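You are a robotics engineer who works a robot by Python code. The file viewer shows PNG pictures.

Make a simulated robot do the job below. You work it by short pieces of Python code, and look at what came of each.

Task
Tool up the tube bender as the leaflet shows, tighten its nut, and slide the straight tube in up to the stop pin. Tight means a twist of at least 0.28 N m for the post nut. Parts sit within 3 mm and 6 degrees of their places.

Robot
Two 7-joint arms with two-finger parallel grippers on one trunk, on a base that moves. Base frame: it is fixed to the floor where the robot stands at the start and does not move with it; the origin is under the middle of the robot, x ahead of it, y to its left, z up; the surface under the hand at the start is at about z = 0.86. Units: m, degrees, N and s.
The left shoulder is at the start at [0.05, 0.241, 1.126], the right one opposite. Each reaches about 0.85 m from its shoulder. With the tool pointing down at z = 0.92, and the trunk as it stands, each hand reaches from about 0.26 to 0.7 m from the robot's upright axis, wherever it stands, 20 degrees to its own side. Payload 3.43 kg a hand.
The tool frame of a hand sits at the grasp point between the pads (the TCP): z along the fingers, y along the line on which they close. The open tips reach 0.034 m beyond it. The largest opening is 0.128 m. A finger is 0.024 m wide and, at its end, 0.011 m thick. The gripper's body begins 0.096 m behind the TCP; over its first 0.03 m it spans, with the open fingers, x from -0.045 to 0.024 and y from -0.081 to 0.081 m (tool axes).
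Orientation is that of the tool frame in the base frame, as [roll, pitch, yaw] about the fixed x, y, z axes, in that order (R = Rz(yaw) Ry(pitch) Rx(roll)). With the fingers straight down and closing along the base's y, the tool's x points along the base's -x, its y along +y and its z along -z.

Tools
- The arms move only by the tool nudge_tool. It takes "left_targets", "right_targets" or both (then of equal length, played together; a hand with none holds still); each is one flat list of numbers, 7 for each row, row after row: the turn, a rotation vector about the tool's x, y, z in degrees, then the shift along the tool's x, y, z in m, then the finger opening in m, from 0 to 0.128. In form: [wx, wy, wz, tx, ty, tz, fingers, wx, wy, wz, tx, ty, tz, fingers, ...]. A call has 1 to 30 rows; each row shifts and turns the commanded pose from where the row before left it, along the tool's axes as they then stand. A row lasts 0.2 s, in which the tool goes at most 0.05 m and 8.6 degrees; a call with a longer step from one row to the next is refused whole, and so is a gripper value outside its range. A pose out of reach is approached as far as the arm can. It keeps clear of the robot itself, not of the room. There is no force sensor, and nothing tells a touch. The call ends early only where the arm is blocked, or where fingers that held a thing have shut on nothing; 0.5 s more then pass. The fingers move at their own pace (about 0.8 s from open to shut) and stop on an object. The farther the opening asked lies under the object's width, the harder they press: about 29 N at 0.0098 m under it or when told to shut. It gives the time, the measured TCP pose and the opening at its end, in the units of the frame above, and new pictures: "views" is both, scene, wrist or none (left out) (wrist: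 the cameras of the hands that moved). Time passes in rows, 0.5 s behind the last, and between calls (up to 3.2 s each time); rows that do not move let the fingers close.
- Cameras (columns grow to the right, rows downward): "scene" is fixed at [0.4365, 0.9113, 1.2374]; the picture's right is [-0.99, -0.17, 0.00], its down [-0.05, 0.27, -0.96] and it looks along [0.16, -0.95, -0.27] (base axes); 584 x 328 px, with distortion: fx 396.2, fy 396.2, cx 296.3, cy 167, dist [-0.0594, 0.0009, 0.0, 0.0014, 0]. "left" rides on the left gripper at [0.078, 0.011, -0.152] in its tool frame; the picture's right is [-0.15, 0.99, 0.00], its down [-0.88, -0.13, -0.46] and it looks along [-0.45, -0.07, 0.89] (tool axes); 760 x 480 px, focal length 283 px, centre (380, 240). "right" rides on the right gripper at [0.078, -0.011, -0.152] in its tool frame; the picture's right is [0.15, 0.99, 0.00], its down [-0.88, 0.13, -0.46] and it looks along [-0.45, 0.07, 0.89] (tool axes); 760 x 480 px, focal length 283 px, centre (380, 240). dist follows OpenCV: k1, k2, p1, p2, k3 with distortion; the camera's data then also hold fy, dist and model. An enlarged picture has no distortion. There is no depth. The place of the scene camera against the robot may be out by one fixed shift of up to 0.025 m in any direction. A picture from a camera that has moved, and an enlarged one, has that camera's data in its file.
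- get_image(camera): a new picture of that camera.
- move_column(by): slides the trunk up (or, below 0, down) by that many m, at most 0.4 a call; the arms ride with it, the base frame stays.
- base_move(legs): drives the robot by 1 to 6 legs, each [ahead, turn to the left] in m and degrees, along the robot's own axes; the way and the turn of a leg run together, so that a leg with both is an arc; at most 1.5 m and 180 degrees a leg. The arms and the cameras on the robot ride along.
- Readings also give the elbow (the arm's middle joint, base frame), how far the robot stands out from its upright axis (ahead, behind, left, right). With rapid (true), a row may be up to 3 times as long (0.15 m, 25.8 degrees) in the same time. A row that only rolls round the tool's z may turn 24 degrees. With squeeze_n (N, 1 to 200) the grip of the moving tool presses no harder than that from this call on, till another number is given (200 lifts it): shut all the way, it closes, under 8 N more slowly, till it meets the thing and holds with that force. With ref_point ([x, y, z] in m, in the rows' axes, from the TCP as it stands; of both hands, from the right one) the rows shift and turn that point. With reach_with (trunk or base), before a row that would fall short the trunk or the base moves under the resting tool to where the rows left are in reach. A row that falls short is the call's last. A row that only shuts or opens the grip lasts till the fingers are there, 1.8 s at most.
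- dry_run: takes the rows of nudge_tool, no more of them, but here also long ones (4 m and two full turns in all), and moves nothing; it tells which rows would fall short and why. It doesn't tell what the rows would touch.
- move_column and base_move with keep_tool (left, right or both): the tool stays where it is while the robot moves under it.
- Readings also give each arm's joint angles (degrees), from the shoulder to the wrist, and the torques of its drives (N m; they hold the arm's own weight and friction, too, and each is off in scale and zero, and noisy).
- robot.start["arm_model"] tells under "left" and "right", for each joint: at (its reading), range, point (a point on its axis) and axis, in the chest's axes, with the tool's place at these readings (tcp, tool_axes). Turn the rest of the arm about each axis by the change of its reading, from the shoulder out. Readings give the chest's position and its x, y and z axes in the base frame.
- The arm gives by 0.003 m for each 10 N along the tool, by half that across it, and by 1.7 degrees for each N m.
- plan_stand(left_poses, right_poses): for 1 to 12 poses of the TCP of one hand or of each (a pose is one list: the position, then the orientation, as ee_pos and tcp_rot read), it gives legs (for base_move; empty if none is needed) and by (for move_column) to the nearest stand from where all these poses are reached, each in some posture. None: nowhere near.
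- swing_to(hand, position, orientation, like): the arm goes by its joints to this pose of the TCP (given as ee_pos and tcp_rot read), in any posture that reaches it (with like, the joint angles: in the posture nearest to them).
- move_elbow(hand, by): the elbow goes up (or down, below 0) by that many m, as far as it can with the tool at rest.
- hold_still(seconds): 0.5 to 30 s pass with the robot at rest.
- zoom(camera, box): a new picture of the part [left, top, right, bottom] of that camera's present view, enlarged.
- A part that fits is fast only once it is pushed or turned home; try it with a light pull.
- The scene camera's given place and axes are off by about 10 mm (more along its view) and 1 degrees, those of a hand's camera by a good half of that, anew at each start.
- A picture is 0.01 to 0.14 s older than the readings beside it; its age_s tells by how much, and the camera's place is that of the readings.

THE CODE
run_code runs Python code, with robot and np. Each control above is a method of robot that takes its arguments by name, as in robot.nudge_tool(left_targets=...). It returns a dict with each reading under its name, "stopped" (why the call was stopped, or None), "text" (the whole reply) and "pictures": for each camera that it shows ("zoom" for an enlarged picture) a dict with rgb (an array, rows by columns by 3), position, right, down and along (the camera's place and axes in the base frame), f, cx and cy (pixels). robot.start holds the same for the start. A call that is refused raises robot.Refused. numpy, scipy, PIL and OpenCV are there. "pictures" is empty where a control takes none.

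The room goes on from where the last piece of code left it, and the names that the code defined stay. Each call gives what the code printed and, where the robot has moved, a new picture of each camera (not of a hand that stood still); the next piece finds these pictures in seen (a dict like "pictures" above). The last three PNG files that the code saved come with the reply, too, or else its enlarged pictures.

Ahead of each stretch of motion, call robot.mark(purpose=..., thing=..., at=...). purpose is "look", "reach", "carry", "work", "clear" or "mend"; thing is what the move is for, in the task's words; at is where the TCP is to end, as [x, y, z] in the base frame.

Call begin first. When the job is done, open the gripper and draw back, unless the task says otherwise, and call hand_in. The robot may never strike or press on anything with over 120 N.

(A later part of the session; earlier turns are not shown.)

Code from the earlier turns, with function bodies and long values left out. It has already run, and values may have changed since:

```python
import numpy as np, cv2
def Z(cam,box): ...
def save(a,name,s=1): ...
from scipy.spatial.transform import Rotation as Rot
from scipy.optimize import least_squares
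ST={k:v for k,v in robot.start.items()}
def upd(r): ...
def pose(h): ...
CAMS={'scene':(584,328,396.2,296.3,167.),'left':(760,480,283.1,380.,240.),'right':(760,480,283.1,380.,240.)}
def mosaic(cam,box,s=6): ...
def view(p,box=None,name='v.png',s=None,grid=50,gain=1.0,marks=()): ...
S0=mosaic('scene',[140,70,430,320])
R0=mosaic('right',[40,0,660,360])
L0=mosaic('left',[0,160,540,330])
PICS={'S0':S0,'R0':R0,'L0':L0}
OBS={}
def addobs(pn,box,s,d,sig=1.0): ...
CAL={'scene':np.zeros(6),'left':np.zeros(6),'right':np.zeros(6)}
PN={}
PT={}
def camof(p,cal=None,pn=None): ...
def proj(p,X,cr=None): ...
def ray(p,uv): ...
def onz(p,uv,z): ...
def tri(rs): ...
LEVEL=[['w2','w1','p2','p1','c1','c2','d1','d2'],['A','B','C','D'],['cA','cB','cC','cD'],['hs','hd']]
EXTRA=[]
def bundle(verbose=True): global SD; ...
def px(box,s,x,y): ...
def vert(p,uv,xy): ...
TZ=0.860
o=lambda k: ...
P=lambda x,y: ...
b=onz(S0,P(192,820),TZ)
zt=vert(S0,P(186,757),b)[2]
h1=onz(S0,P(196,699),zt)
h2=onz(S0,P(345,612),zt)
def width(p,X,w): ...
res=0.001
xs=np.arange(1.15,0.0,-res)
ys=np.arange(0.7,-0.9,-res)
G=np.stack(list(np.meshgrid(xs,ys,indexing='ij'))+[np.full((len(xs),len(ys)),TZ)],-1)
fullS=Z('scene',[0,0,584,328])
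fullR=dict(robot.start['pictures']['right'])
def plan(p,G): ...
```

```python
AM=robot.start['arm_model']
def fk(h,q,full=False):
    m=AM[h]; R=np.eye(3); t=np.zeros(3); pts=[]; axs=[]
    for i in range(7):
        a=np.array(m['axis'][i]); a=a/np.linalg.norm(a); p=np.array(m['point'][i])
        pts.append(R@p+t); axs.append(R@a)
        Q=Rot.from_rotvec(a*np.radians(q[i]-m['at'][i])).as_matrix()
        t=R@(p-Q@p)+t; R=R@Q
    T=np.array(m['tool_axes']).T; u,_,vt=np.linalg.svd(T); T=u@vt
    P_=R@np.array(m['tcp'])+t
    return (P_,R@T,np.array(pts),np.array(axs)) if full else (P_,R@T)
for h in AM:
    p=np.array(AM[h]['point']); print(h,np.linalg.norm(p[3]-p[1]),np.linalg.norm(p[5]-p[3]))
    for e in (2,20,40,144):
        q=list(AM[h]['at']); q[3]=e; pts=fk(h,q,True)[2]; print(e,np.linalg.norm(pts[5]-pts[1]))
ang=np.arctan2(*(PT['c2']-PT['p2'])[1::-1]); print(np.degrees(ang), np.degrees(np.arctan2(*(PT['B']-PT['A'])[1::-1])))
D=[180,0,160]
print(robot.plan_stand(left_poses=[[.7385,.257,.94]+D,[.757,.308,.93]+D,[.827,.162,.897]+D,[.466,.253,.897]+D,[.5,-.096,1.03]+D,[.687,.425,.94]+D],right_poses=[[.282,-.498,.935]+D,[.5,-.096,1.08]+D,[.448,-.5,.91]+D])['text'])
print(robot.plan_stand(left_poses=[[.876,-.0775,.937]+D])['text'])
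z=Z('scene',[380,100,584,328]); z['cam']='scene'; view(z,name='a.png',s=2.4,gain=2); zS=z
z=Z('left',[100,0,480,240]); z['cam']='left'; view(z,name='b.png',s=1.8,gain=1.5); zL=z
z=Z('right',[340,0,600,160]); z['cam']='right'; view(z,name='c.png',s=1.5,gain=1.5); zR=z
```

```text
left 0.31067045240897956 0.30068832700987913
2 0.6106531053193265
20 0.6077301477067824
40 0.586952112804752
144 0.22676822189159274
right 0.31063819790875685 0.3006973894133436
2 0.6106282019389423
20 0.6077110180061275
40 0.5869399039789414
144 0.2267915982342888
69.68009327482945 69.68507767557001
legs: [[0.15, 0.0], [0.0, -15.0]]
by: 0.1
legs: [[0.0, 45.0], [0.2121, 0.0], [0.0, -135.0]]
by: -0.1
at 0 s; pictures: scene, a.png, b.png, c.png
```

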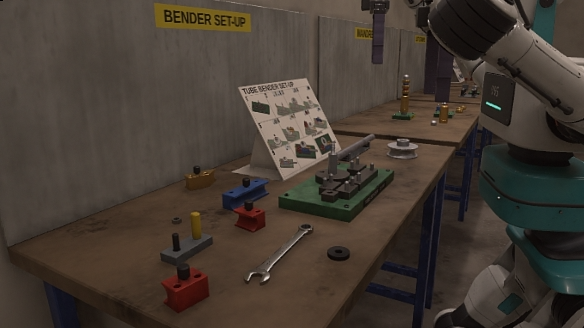

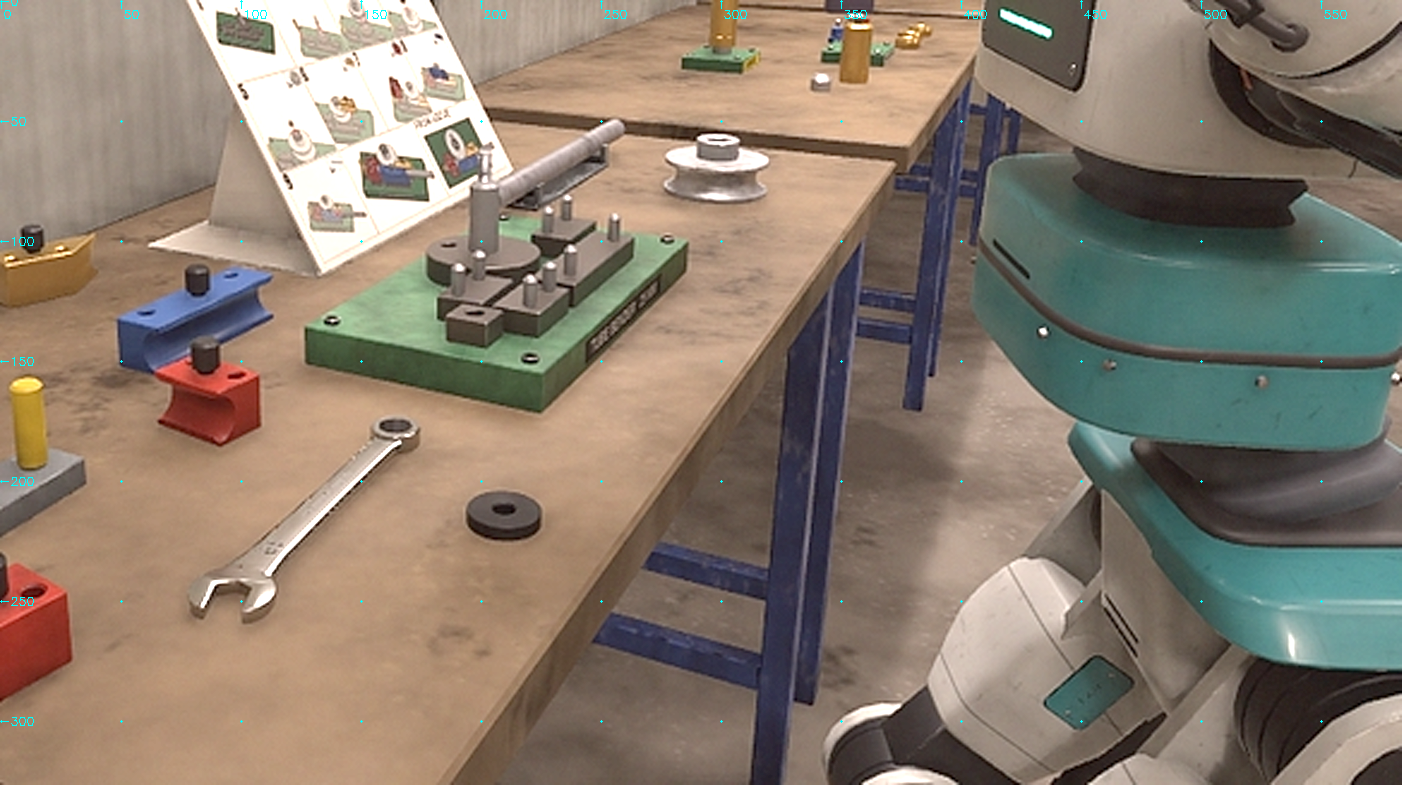

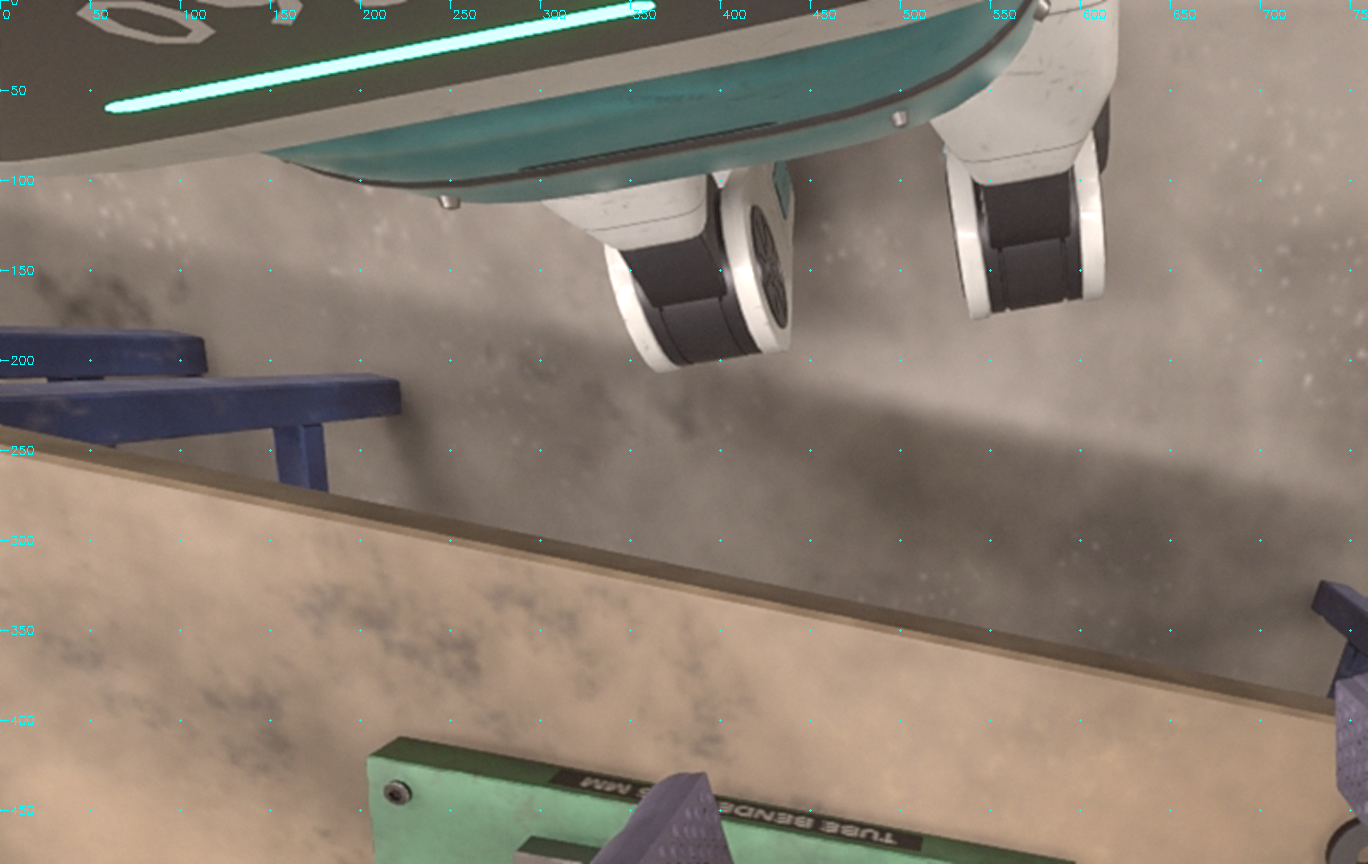

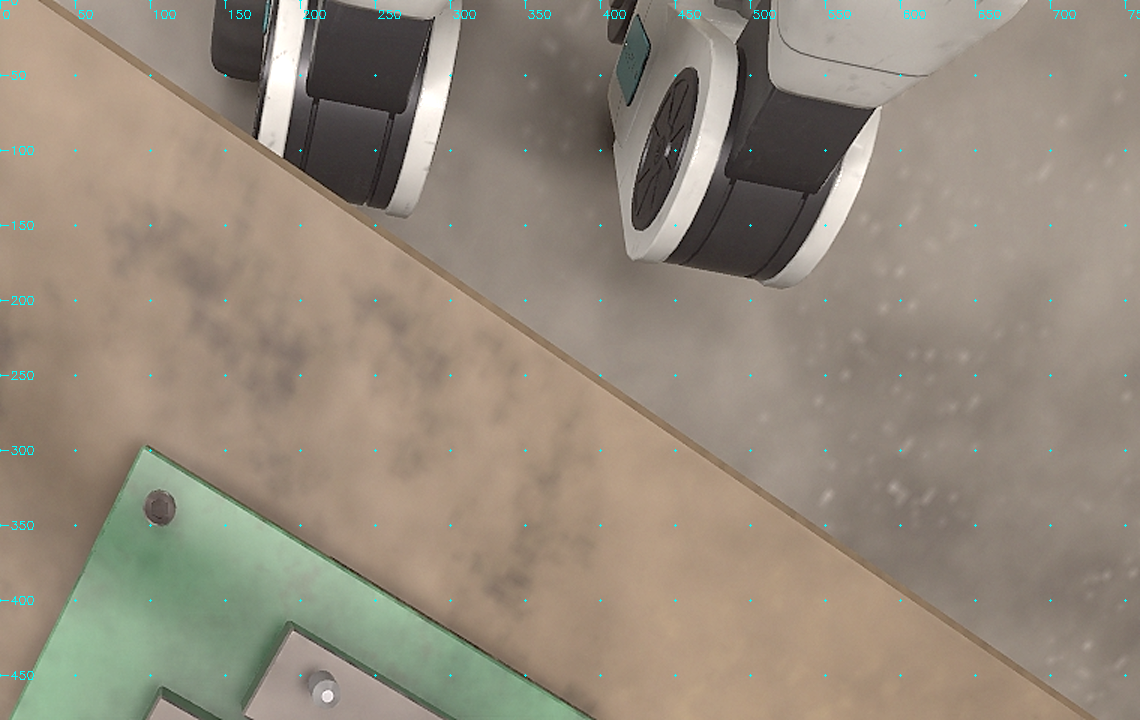

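```python
r1=tri([ray(zS,px([0,0],2.4,1043,331)),ray(zL,px([0,0],1.8,900,119))]); r2=tri([ray(zS,px([0,0],2.4,1109,365)),ray(zL,px([0,0],1.8,1041,9))])
print(r1,r2,onz(zL,px([0,0],1.8,449,203),r1[2]),onz(zS,px([0,0],2.4,1261,382),r1[2]),onz(zS,px([0,0],2.4,1395,378),r1[2]))
for q in ((300,166),(380,193),(520,202),(700,176),(880,137),(980,92),(1030,30)): print(onz(zL,px([0,0],1.8,*q),r1[2]+.01))
AU=np.radians(69.68); U=np.array([np.cos(AU),np.sin(AU),0]); N=np.array([np.sin(AU),-np.cos(AU),0]); EZ=np.array([0,0,1.])
nu=lambda p:np.array([np.dot(p,N),np.dot(p,U),p[2]])
for q in ((60,12),(700,432),(1090,708)): print('edge',nu(onz(zR,px([0,0],1.5,*q),TZ-.003)))
print('hip',[vert(zS,px([0,0],2.4,*q),xy) for q,xy in (((1070,435),(.09,-.13)),((1235,640),(.08,.13)),((1300,665),(.06,.16)))])
for q in ((5,248),(100,222),(235,168)): print('wall',nu(onz(fullS,q,TZ)))
for q in ((0,283),(255,187),(715,3)): print('wall',nu(onz(S0,px([50,500],1.2,*q),TZ)))
print('leaflet foot',[nu(onz(S0,px([50,500],1.2,*q),TZ)) for q in ((597,133),(731,89))], nu(onz(S0,px([800,420],1400/760,112,460),TZ)))
lb=onz(S0,px([800,420],1400/760,117,446),TZ+.005); 
c,d=ray(S0,(236.5-140)*6*np.array([1,0])+np.array([0,(87-70)*6])); t=(np.dot(lb,U)-c@U)/(d@U); print('leaflet top left',nu(c+t*d))
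```

```text
[0.1397 0.0806 0.925 ] [0.1183 0.1297 0.9232] [ 0.1396 -0.0732  0.925 ] [0.0452 0.1496 0.925 ] [-0.0323  0.1329  0.925 ]
[ 0.1246 -0.1123  0.935 ]
[ 0.1354 -0.0899  0.935 ]
[ 0.1446 -0.0458  0.935 ]
[0.1465 0.0143 0.935 ]
[0.1451 0.074  0.935 ]
[0.1384 0.1074 0.935 ]
[0.1255 0.125  0.935 ]
edge [ 0.2873 -0.169   0.857 ]
edge [0.2819 0.094  0.857 ]
edge [0.2835 0.2987 0.857 ]
hip [array([ 0.04  , -0.1105,  0.7706]), array([0.0339, 0.1546, 0.7612]), array([0.0147, 0.1864, 0.7678])]
wall [0.9342 0.7061 0.86  ]
wall [0.8804 0.5383 0.86  ]
wall [0.8783 0.0473 0.86  ]
wall [0.9316 0.3307 0.86  ]
wall [0.9309 0.201  0.86  ]
wall [ 0.9421 -0.1325  0.86  ]
leaflet foot [array([0.8537, 0.0752, 0.86  ]), array([ 0.8424, -0.0079,  0.86  ])] [0.6597 0.0812 0.86  ]
leaflet top left [0.81   0.0836 1.1229]
at 0 s; pictures: none, as the robot has not moved
```

```python
def ZZ(cam,cxy,s=6):
    W,H,f,cx,cy=CAMS[cam]; w,h=W/s,H/s
    x=min(max(cxy[0]-w/2,0),W-w); y=min(max(cxy[1]-h/2,0),H-h)
    z=Z(cam,[x,y,x+w,y+h]); z['cam']=cam
    if cam!='scene': z['tcp']=pose(cam)
    return z
def fingerlines(h,T=None,gap=None):
    p,R=T or pose(h); g=(ST[h+'_finger_gap'] if gap is None else gap)/2; L=[]
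    for s in (1,-1):
        L.append(np.array([[.012,s*g,-.02],[.012,s*g,.034],[-.012,s*g,.034],[-.012,s*g,-.02]])@R.T+p)
    return L
za=ZZ('scene',(378,50)); zb=ZZ('scene',(445,85)); zc=ZZ('right',(700,100)); zd=ZZ('right',(275,210)); ze=ZZ('right',(485,240)); zf=ZZ('left',(290,235)); zg=ZZ('left',(485,210))
a=view(za,name=None,s=1.3,gain=2,marks=[proj(za,l) for l in fingerlines('right')]); b=view(zb,name=None,s=1.3,gain=2.5,marks=[proj(zb,l) for l in fingerlines('left')])
c=view(zc,name=None,s=1,gain=1.5,marks=[proj(zc,l) for l in fingerlines('left')])
save(np.vstack([a,b,c[:,:a.shape[1]]]),'a.png')
save(np.vstack([np.hstack([view(z,name=None,s=1,gain=1.8,marks=[proj(z,l) for l in fingerlines(z['cam'])]) for z in zz]) for zz in ((zd,ze),(zf,zg))]),'b.png')
```

```text
at 0 s; pictures: a.png, b.png
```

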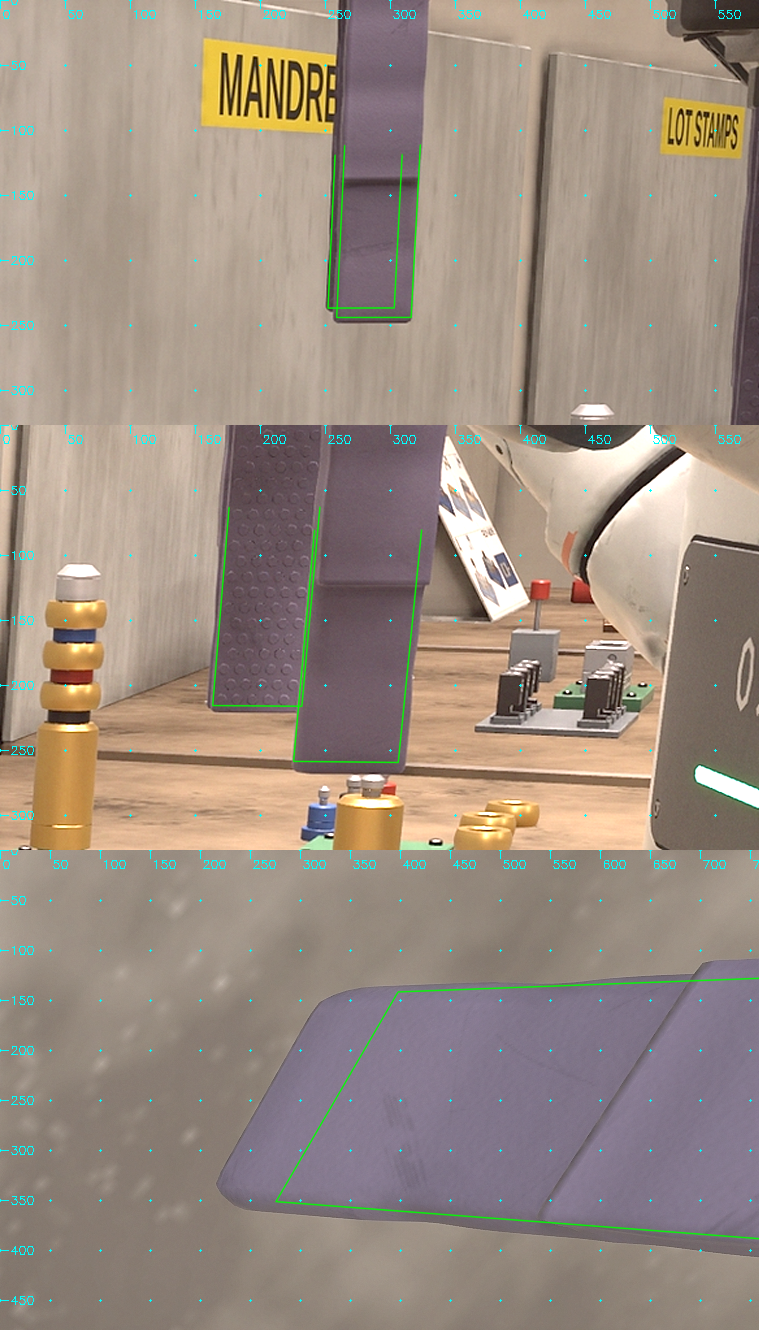

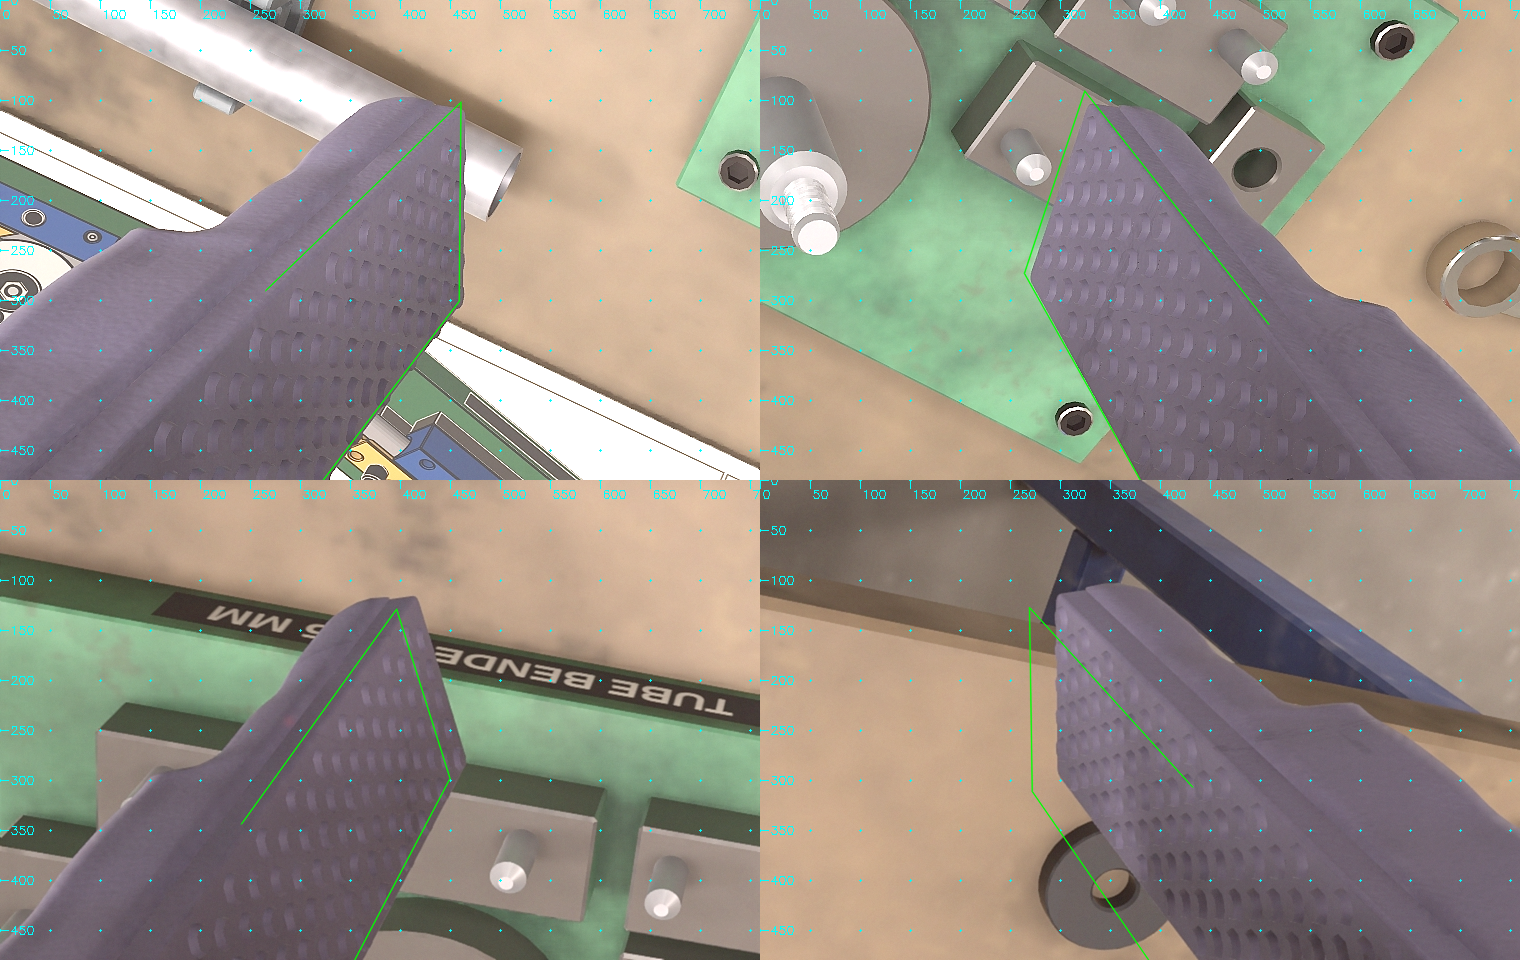

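```python
TOBS=[]
def addtool(p,h,loc,uv,sig,pn=None): TOBS.append((p,pose(h),np.array(loc,float),np.array(uv,float),sig,pn))
g=ST['left_finger_gap']/2
addtool(zd,'right',[.012,-g,.034],(464,108),4); addtool(zd,'right',[-.012,-g,.034],(463,303),4)
addtool(ze,'right',[.012,g,.034],(330,104),4); addtool(ze,'right',[-.012,g,.034],(271,278),4)
addtool(zf,'left',[.012,-g,.034],(417,117),4); addtool(zf,'left',[-.012,-g,.034],(466,285),4)
addtool(zg,'left',[.012,g,.034],(297,114),4); addtool(zg,'left',[-.012,g,.034],(299,294),4)
addtool(za,'right',[0,g+.008,.034],px([0,0],1.3,372,321),1.5,'R0'); addtool(za,'right',[-.012,-g,.034],px([0,0],1.3,326,310),2,'R0')
addtool(zb,'left',[0,g+.008,.034],px([0,0],1.3,349,347),1.5,'L0'); addtool(zb,'left',[-.012,-g,.034],px([0,0],1.3,209,287),2,'L0')
def toolres(cal,pn,X):
    r=[]
    for p,(t,R),loc,uv,sig,n in TOBS:
        v=R@loc
        if n in pn: v=Rot.from_rotvec(pn[n][3:]).apply(v)+pn[n][:3]
        r.append((proj(p,t+v,camof(p,cal,np.zeros(6)))-uv)/sig)
    return np.concatenate(r)
EXTRA[:]=[toolres]
bundle(); print(toolres(CAL,PN,PT).reshape(-1,2).T)
for k in ('post','hs','hd','cB','c2','die','wash'): print(k,PT[k],SD[k]*1e3)
def RR(psi,tau=0): return (Rot.from_euler('z',psi,degrees=True)*Rot.from_euler('y',tau,degrees=True)*Rot.from_euler('x',180,degrees=True)).as_matrix()
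def ik(h,p,R,chest,head,q0=None):
    B=Rot.from_euler('z',head,degrees=True).as_matrix(); pl=B.T@(np.array(p)-chest); Rl=B.T@R
    rg=np.array(AM[h]['range']); mid=rg.mean(1); hw=(rg[:,1]-rg[:,0])/2
    def f(q):
        a,b=fk(h,q); return np.concatenate([(a-pl)*1000,Rot.from_matrix(b.T@Rl).as_rotvec()*300,((q-mid)/hw)**5])
    best=None
    for s0 in ([q0] if q0 is not None else [[90,30,-70,80,-20,90,s] for s in(-100,0,100)]):
        s=least_squares(f,np.clip(s0,rg[:,0]+.1,rg[:,1]-.1),bounds=(rg[:,0],rg[:,1]),max_nfev=60)
        if best is None or s.cost<best.cost: best=s
    return best.x,np.linalg.norm(best.fun[:6])
H0=-20.3
ch=0.135*N+0.005*U+[0,0,1.215]
for nm,h,p,psi,tau in [('yp','left',[.7385,.257,.945],-20,0),('hs','left',[.498,.051,.975],-20,0),('hs up','left',[.498,.051,1.04],-20,0),('hd','left',[.531,-.106,.96],-20,0),('nut','left',[.827,.162,.896],-20,0),('wash','left',[.466,.253,.896],-20,0),('post','left',[.503,-.096,1.06],-20,0),('r1','left',[.687,.425,.937],-20,0),('c','left',[.46,.012,.985],-20,0),('c up','left',[.46,.012,1.06],-20,0),('wip','left',[.876-.011,-.0775+.004,.937],-20,-20),('wip up','left',[.876-.011,-.0775+.004,1.05],-20,-20),('wip pl','left',[.452,-.17,.985],-175,-20),('wip pl up','left',[.452,-.17,1.04],-175,-20),('die','right',[.282,-.498,.935],-20,0),('die up','right',[.282,-.498,1.05],-20,0),('post','right',[.503,-.096,1.08],-20,0),('tube','right',[.448,-.5,.91],-20,0),('tube in','right',list(.45*N-.2*U+[0,0,.95]),-20,0)]:
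    q,e=ik(h,p,RR(psi,tau),ch,H0); print(nm,np.round(q),round(e,2))
```

```text
scene [ 4.5994 11.2215 11.9749] [-0.4881  0.3237  0.6222] sd [2.0574 1.0705 2.8073]
left [-3.5428  3.1021 -7.2   ] [ 0.3845 -0.16    0.2518] sd [0.74   0.6961 0.7119]
right [-0.0725 -1.304   6.2283] [ 0.03   -0.0408 -0.6761] sd [0.5936 0.5779 0.5798]
S0 rms 0.51 worst cB 1.4 
R0 rms 0.45 worst r1h1 0.9 (array([-0.05,  0.04, -0.01]), array([-0.  ,  0.  ,  0.01]))
L0 rms 0.49 worst A 0.9 (array([ 0.05, -0.04,  0.01]), array([0.01, 0.02, 0.  ]))
[[ 0.2608 -0.0757  0.1337 -0.4379 -0.137   0.7168 -0.1883 -0.3374 -0.3153 -0.1376  0.2975  0.5215]
 [-0.2786  0.7135 -1.393   0.6285 -0.5156  0.2791 -0.2903  1.211  -0.1383  0.0767  0.3099 -0.5473]]
post [ 0.5013 -0.0972  0.9914] [0.7455 0.596  0.8283]
hs [0.4964 0.0483 0.9111] [0.8626 0.724  0.9421]
hd [ 0.53   -0.1079  0.9111] [0.9123 0.7133 0.9584]
cB [0.4479 0.1017 0.8909] [0.8443 0.7812 0.9818]
c2 [0.4598 0.028  0.9331] [0.7497 0.6398 0.8473]
die [ 0.2826 -0.4971  0.9195] [1.1361 1.6685 1.482 ]
wash [0.4639 0.2494 0.8707] [1.0568 1.1644 1.1473]
yp [ 89.  71. -95.  81. -89.  84.  11.] 0.0
hs [ 100.   60. -102.  136.  -89.   84.   76.] 0.01
hs up [ 116.   59. -104.  135.  -75.   87.   74.] 0.01
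hd [  98.   28. -102.  109.  -86.   79.   81.] 0.0
nut [ 83.  43. -94.  48. -88.  80.   5.] 0.0
wash [  42.  109.  -73.  141. -104.   61.   39.] 0.01
post [ 116.   28. -103.  114.  -69.   81.   81.] 0.0
r1 [ 63.  89. -71.  77. -89.  83. -12.] 0.0
c [ 104.   49. -103.  138.  -86.   82.   88.] 0.01
c up [ 120.   49. -102.  136.  -69.   84.   84.] 0.01
wip [  85.   22.  -91.   48. -101.   67.   29.] 0.0
wip up [ 97.  22. -93.  48. -94.  76.  27.] 0.0
wip pl [ 96.  18. -99.  99. -65.  78. -78.] 0.0
wip pl up [105.  17. -99.  98. -56.  79. -79.] 0.0
die [ 23.  92. -33. 131. -96.  80.  40.] 0.0
die up [ 12. 108.  -5. 130. -72.  84.  36.] 0.01
post [116.  -1. -99.  89. -63.  82.  85.] 0.0
tube [ 85.  60. -96. 100. -94.  80.  41.] 0.0
tube in [  94.   57. -101.  135.  -94.   83.   78.] 0.01
at 0 s; pictures: none, as the robot has not moved
```

```python
robot.mark(purpose='reach',thing='stop pin',at=[0.735,0.253,0.945])
r=upd(robot.move_column(by=0.09)); print(r['text'])
z=Z('scene',[380,100,584,328]); z['cam']='scene'; zS=z
view(z,name='a.png',s=2.4,gain=2,marks=[proj(z,np.array([[x,y,zz] for y in(-.15,.15)])) for x in(.1,.15) for zz in (.86,.78)])
```

```text
time_s: 1.7
left_ee_pos: [0.2913, 0.0944, 1.2591]
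left_tcp_rot: [-179.9, 0.0, -179.8]
left_finger_gap: 0.1279
left_joint angles: [117.4, 26.1, -64.2, 106.9, -51.8, 115.0, -84.4]
left_joint torques: [10.17, -0.86, 4.15, -3.7, -0.05, 0.19, -0.11]
left_elbow: [0.2992, 0.3608, 1.3548]
right_ee_pos: [0.3979, -0.1908, 1.3152]
right_tcp_rot: [179.8, 0.1, 179.9]
right_finger_gap: 0.1279
right_joint angles: [137.6, 34.3, -95.6, 82.4, -51.8, 115.2, -124.9]
right_joint torques: [10.64, -2.07, 4.56, -3.01, 0.12, 0.09, -0.07]
right_elbow: [0.2312, -0.3973, 1.4127]
trunk travel left (down, up): [-0.387, 0.014]
robot x, y, heading: [-0.0003, 0.0006, -0.0]
stands out: [0.445, 0.28, 0.428, 0.465]
chest position: [0.0013, 0.0006, 1.2167]
chest axes: [[1.0, 0.0, -0.0002], [0.0, 1.0, 0.0], [0.0002, 0.0, 1.0]]
at 2 s; pictures: scene, right, left, a.png
```

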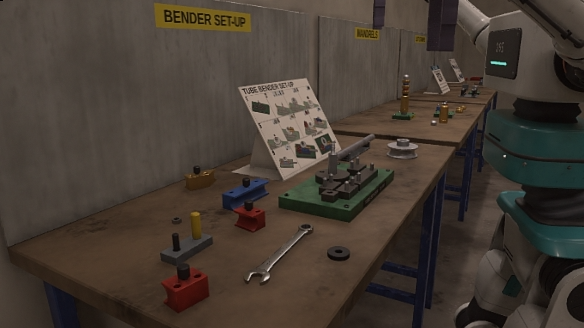

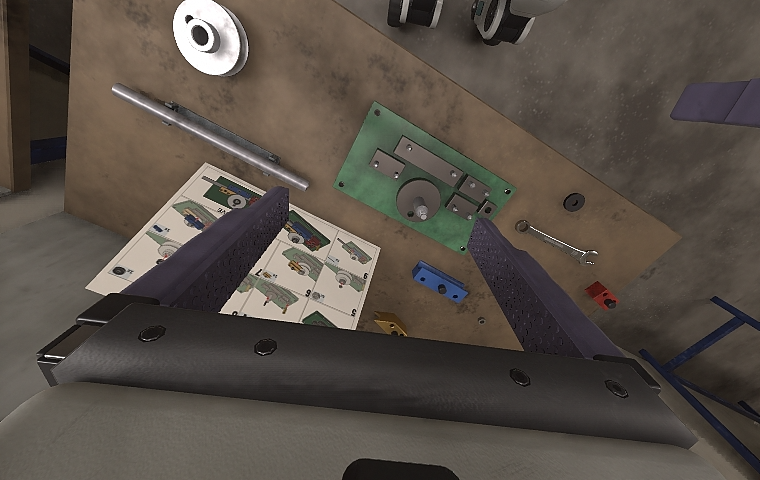

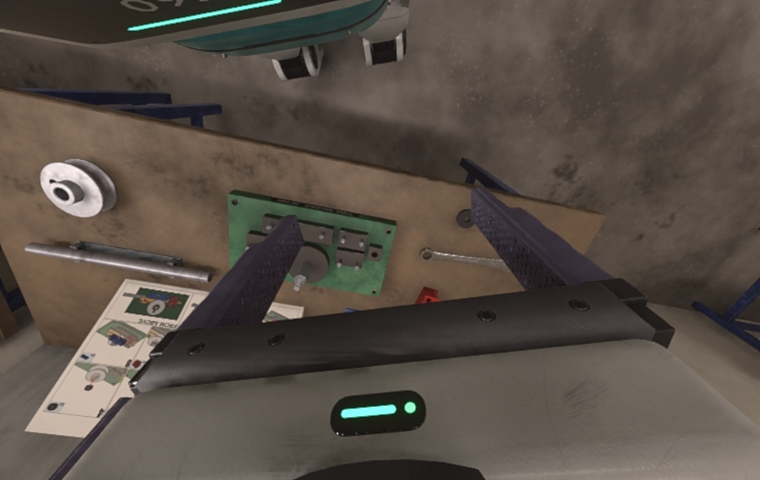

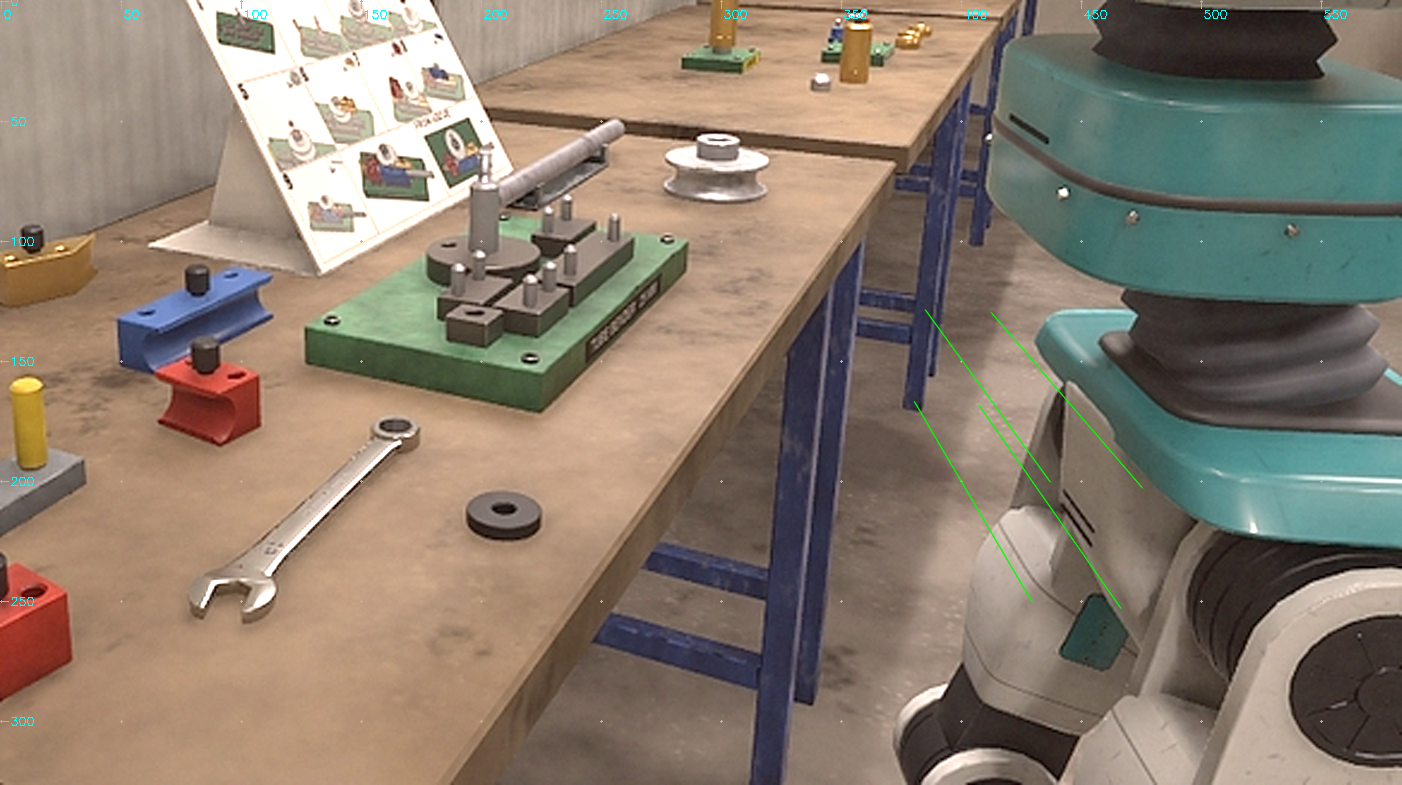

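```python
from scipy.ndimage import map_coordinates, gaussian_filter
from scipy.optimize import minimize
def rect(p,X,half,res=None,n=200,ax=None):
    # top view: picture up = +x, picture right = -y
    res=res or 2*half/n; n=int(round(2*half/res))+1
    k=(np.arange(n)-(n-1)/2)*res
    e1,e2=(np.array([0,-1.,0]),np.array([-1.,0,0])) if ax is None else ax
    G=np.array(X)+k[None,:,None]*e1+k[:,None,None]*e2
    uv=proj(p,G).astype(np.float32)
    im=cv2.remap(p['rgb'],uv[...,0],uv[...,1],cv2.INTER_CUBIC)
    back=lambda x,y:np.array(X)+(x-(n-1)/2)*res*e1+(y-(n-1)/2)*res*e2
    return im,back,res
def circfit(p,X,r,search=.004,freer=.15,arc=None,ax=None,n=240):
    half=r*1.25+search+.001
    im,back,res=rect(p,X,half,n=n,ax=ax); n=im.shape[0]
    L=gaussian_filter(np.sqrt(im.astype(float)),(1.2,1.2,0)); gy,gx=np.gradient(L,axis=(0,1))
    th=np.linspace(0,2*np.pi,90,endpoint=False) if arc is None else np.radians(np.concatenate([np.arange(a,b,3.) for a,b in arc]))
    cs,sn=-np.sin(th),-np.cos(th)   # th is the base azimuth
    def sc(x,y,rr):
        xx=np.add.outer(x,rr*cs); yy=np.add.outer(y,rr*sn)
        v=sum((map_coordinates(gx[...,c],[yy,xx],order=1)*cs+map_coordinates(gy[...,c],[yy,xx],order=1)*sn)**2 for c in range(3))
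        return (v**.25).mean(-1)
    k=np.arange(-search,search+1e-9,max(res*1.5,search/25))/res+(n-1)/2; gx_,gy_=[a.ravel() for a in np.meshgrid(k,k)]
    best=max(((s.max(),gx_[s.argmax()],gy_[s.argmax()],rr) for rr in r/res*(np.linspace(1-freer,1+freer,7) if freer else np.ones(1)) for s in [sc(gx_,gy_,rr)]))
    x0=np.array(best[1:]); s=minimize(lambda v:-sc(v[:1],v[1:2],v[2] if freer else x0[2])[0],x0,method='Nelder-Mead',options=dict(initial_simplex=np.vstack([x0,x0+np.eye(3)]),xatol=.02))
    x,y,rr=s.x
    if not freer: rr=x0[2]
    v=(255*np.clip(im/max(np.percentile(im,99.5),1),0,1)**.8).astype(np.uint8)
    for a,b in zip((x+rr*cs)[::3],(y+rr*sn)[::3]): cv2.circle(v,(int(round(a)),int(round(b))),1,(0,255,0),-1)
    return back(x,y),rr*res,v,-s.fun
def sheet(ims,labels,name,cols=6):
    ims=[i.copy() for i in ims]
    for i,l in zip(ims,labels): cv2.putText(i,l,(3,14),0,.45,(255,255,0),1)
    cols=min(cols,len(ims))
    while len(ims)%cols: ims.append(np.zeros_like(ims[0]))
    save(np.vstack([np.hstack(ims[i:i+cols]) for i in range(0,len(ims),cols)]),name)
RAD=dict(post=.005,hs=.0073,hd=.0073,**{k:.002 for k in LEVEL[0]})
R1=mosaic('right',[90,0,640,345]); L1=mosaic('left',[10,145,530,320])
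PICS['R1']=R1; PICS['L1']=L1
ims=[];lb=[]
for n,ks in (('R0',['post','w2','w1','p2','p1','c1','c2','d1','hs','hd']),('R1',['post','w2','w1','p2','p1','c1','c2','d1','d2','hs','hd']),('L1',['post','p1','c1','c2','d1','d2','hs'])):
    for k in ks:
        X,rr,v,s=circfit(PICS[n],PT[k],RAD[k],search=.003); ims.append(v); lb.append('%s %s r%.2f'%(n,k,rr*1e3)); print(n,k,(X-PT[k])*1e3,round(rr*1e3,2),round(s,2))
sheet(ims,lb,'a.png')
im,back,res=rect(R1,PT['die']-[0,0,.02],.07,n=700); im2,_,_=rect(L1,PT['die']-[0,0,.02],.07,n=700); save(np.hstack([im,im2]),'b.png')
save(np.ascontiguousarray(view(R1,[700,1300,2500,2070],None,s=.85,grid=0)[::-1,::-1]),'c.png')
```

```text
R0 post [ 0.1368 -0.0005  0.    ] 4.94 1.13
R0 w2 [0.0035 0.048  0.    ] 2.01 1.15
R0 w1 [0.0289 0.0572 0.    ] 2.01 1.03
R0 p2 [0.1247 0.0409 0.    ] 2.01 1.17
R0 p1 [ 0.0506 -0.0149  0.    ] 2.01 1.01
R0 c1 [ 0.0019 -0.0438  0.    ] 2.01 0.88
R0 c2 [0.0358 0.1118 0.    ] 2.0 0.82
R0 d1 [0.1906 0.1403 0.    ] 2.0 0.76
R0 hs [ 0.0563 -0.4116  0.    ] 6.35 1.1
R0 hd [-0.2345  0.0747  0.    ] 6.24 0.87
R1 post [2.3441 1.927  0.    ] 4.98 1.18
R1 w2 [2.0369 1.479  0.    ] 2.03 1.24
R1 w1 [2.0622 1.6598 0.    ] 2.02 1.15
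R1 p2 [1.8901 1.6416 0.    ] 2.03 1.19
R1 p1 [1.8297 2.0245 0.    ] 2.04 1.03
R1 c1 [1.8045 2.2054 0.    ] 2.01 0.94
R1 c2 [1.8074 2.533  0.    ] 2.0 0.81
R1 d1 [2.3264 2.4224 0.    ] 2.02 0.81
R1 d2 [2.1786 2.4868 0.    ] 2.02 0.74
R1 hs [1.9555 2.1595 0.    ] 6.48 0.92
R1 hd [2.6198 2.2658 0.    ] 7.29 0.93
L1 post [-0.0218 -0.9943  0.    ] 4.99 0.76
L1 p1 [-0.2041 -1.1299  0.    ] 2.06 0.6
L1 c1 [-0.2758 -1.1908  0.    ] 2.04 0.65
L1 c2 [-0.3097 -1.1309  0.    ] 2.04 0.63
L1 d1 [ 0.0015 -1.0529  0.    ] 2.02 0.48
L1 d2 [-0.226 -1.23   0.   ] 2.02 0.49
L1 hs [-0.5731 -1.2321  0.    ] 6.4 0.75
at 2 s; pictures: a.png, b.png, c.png
```

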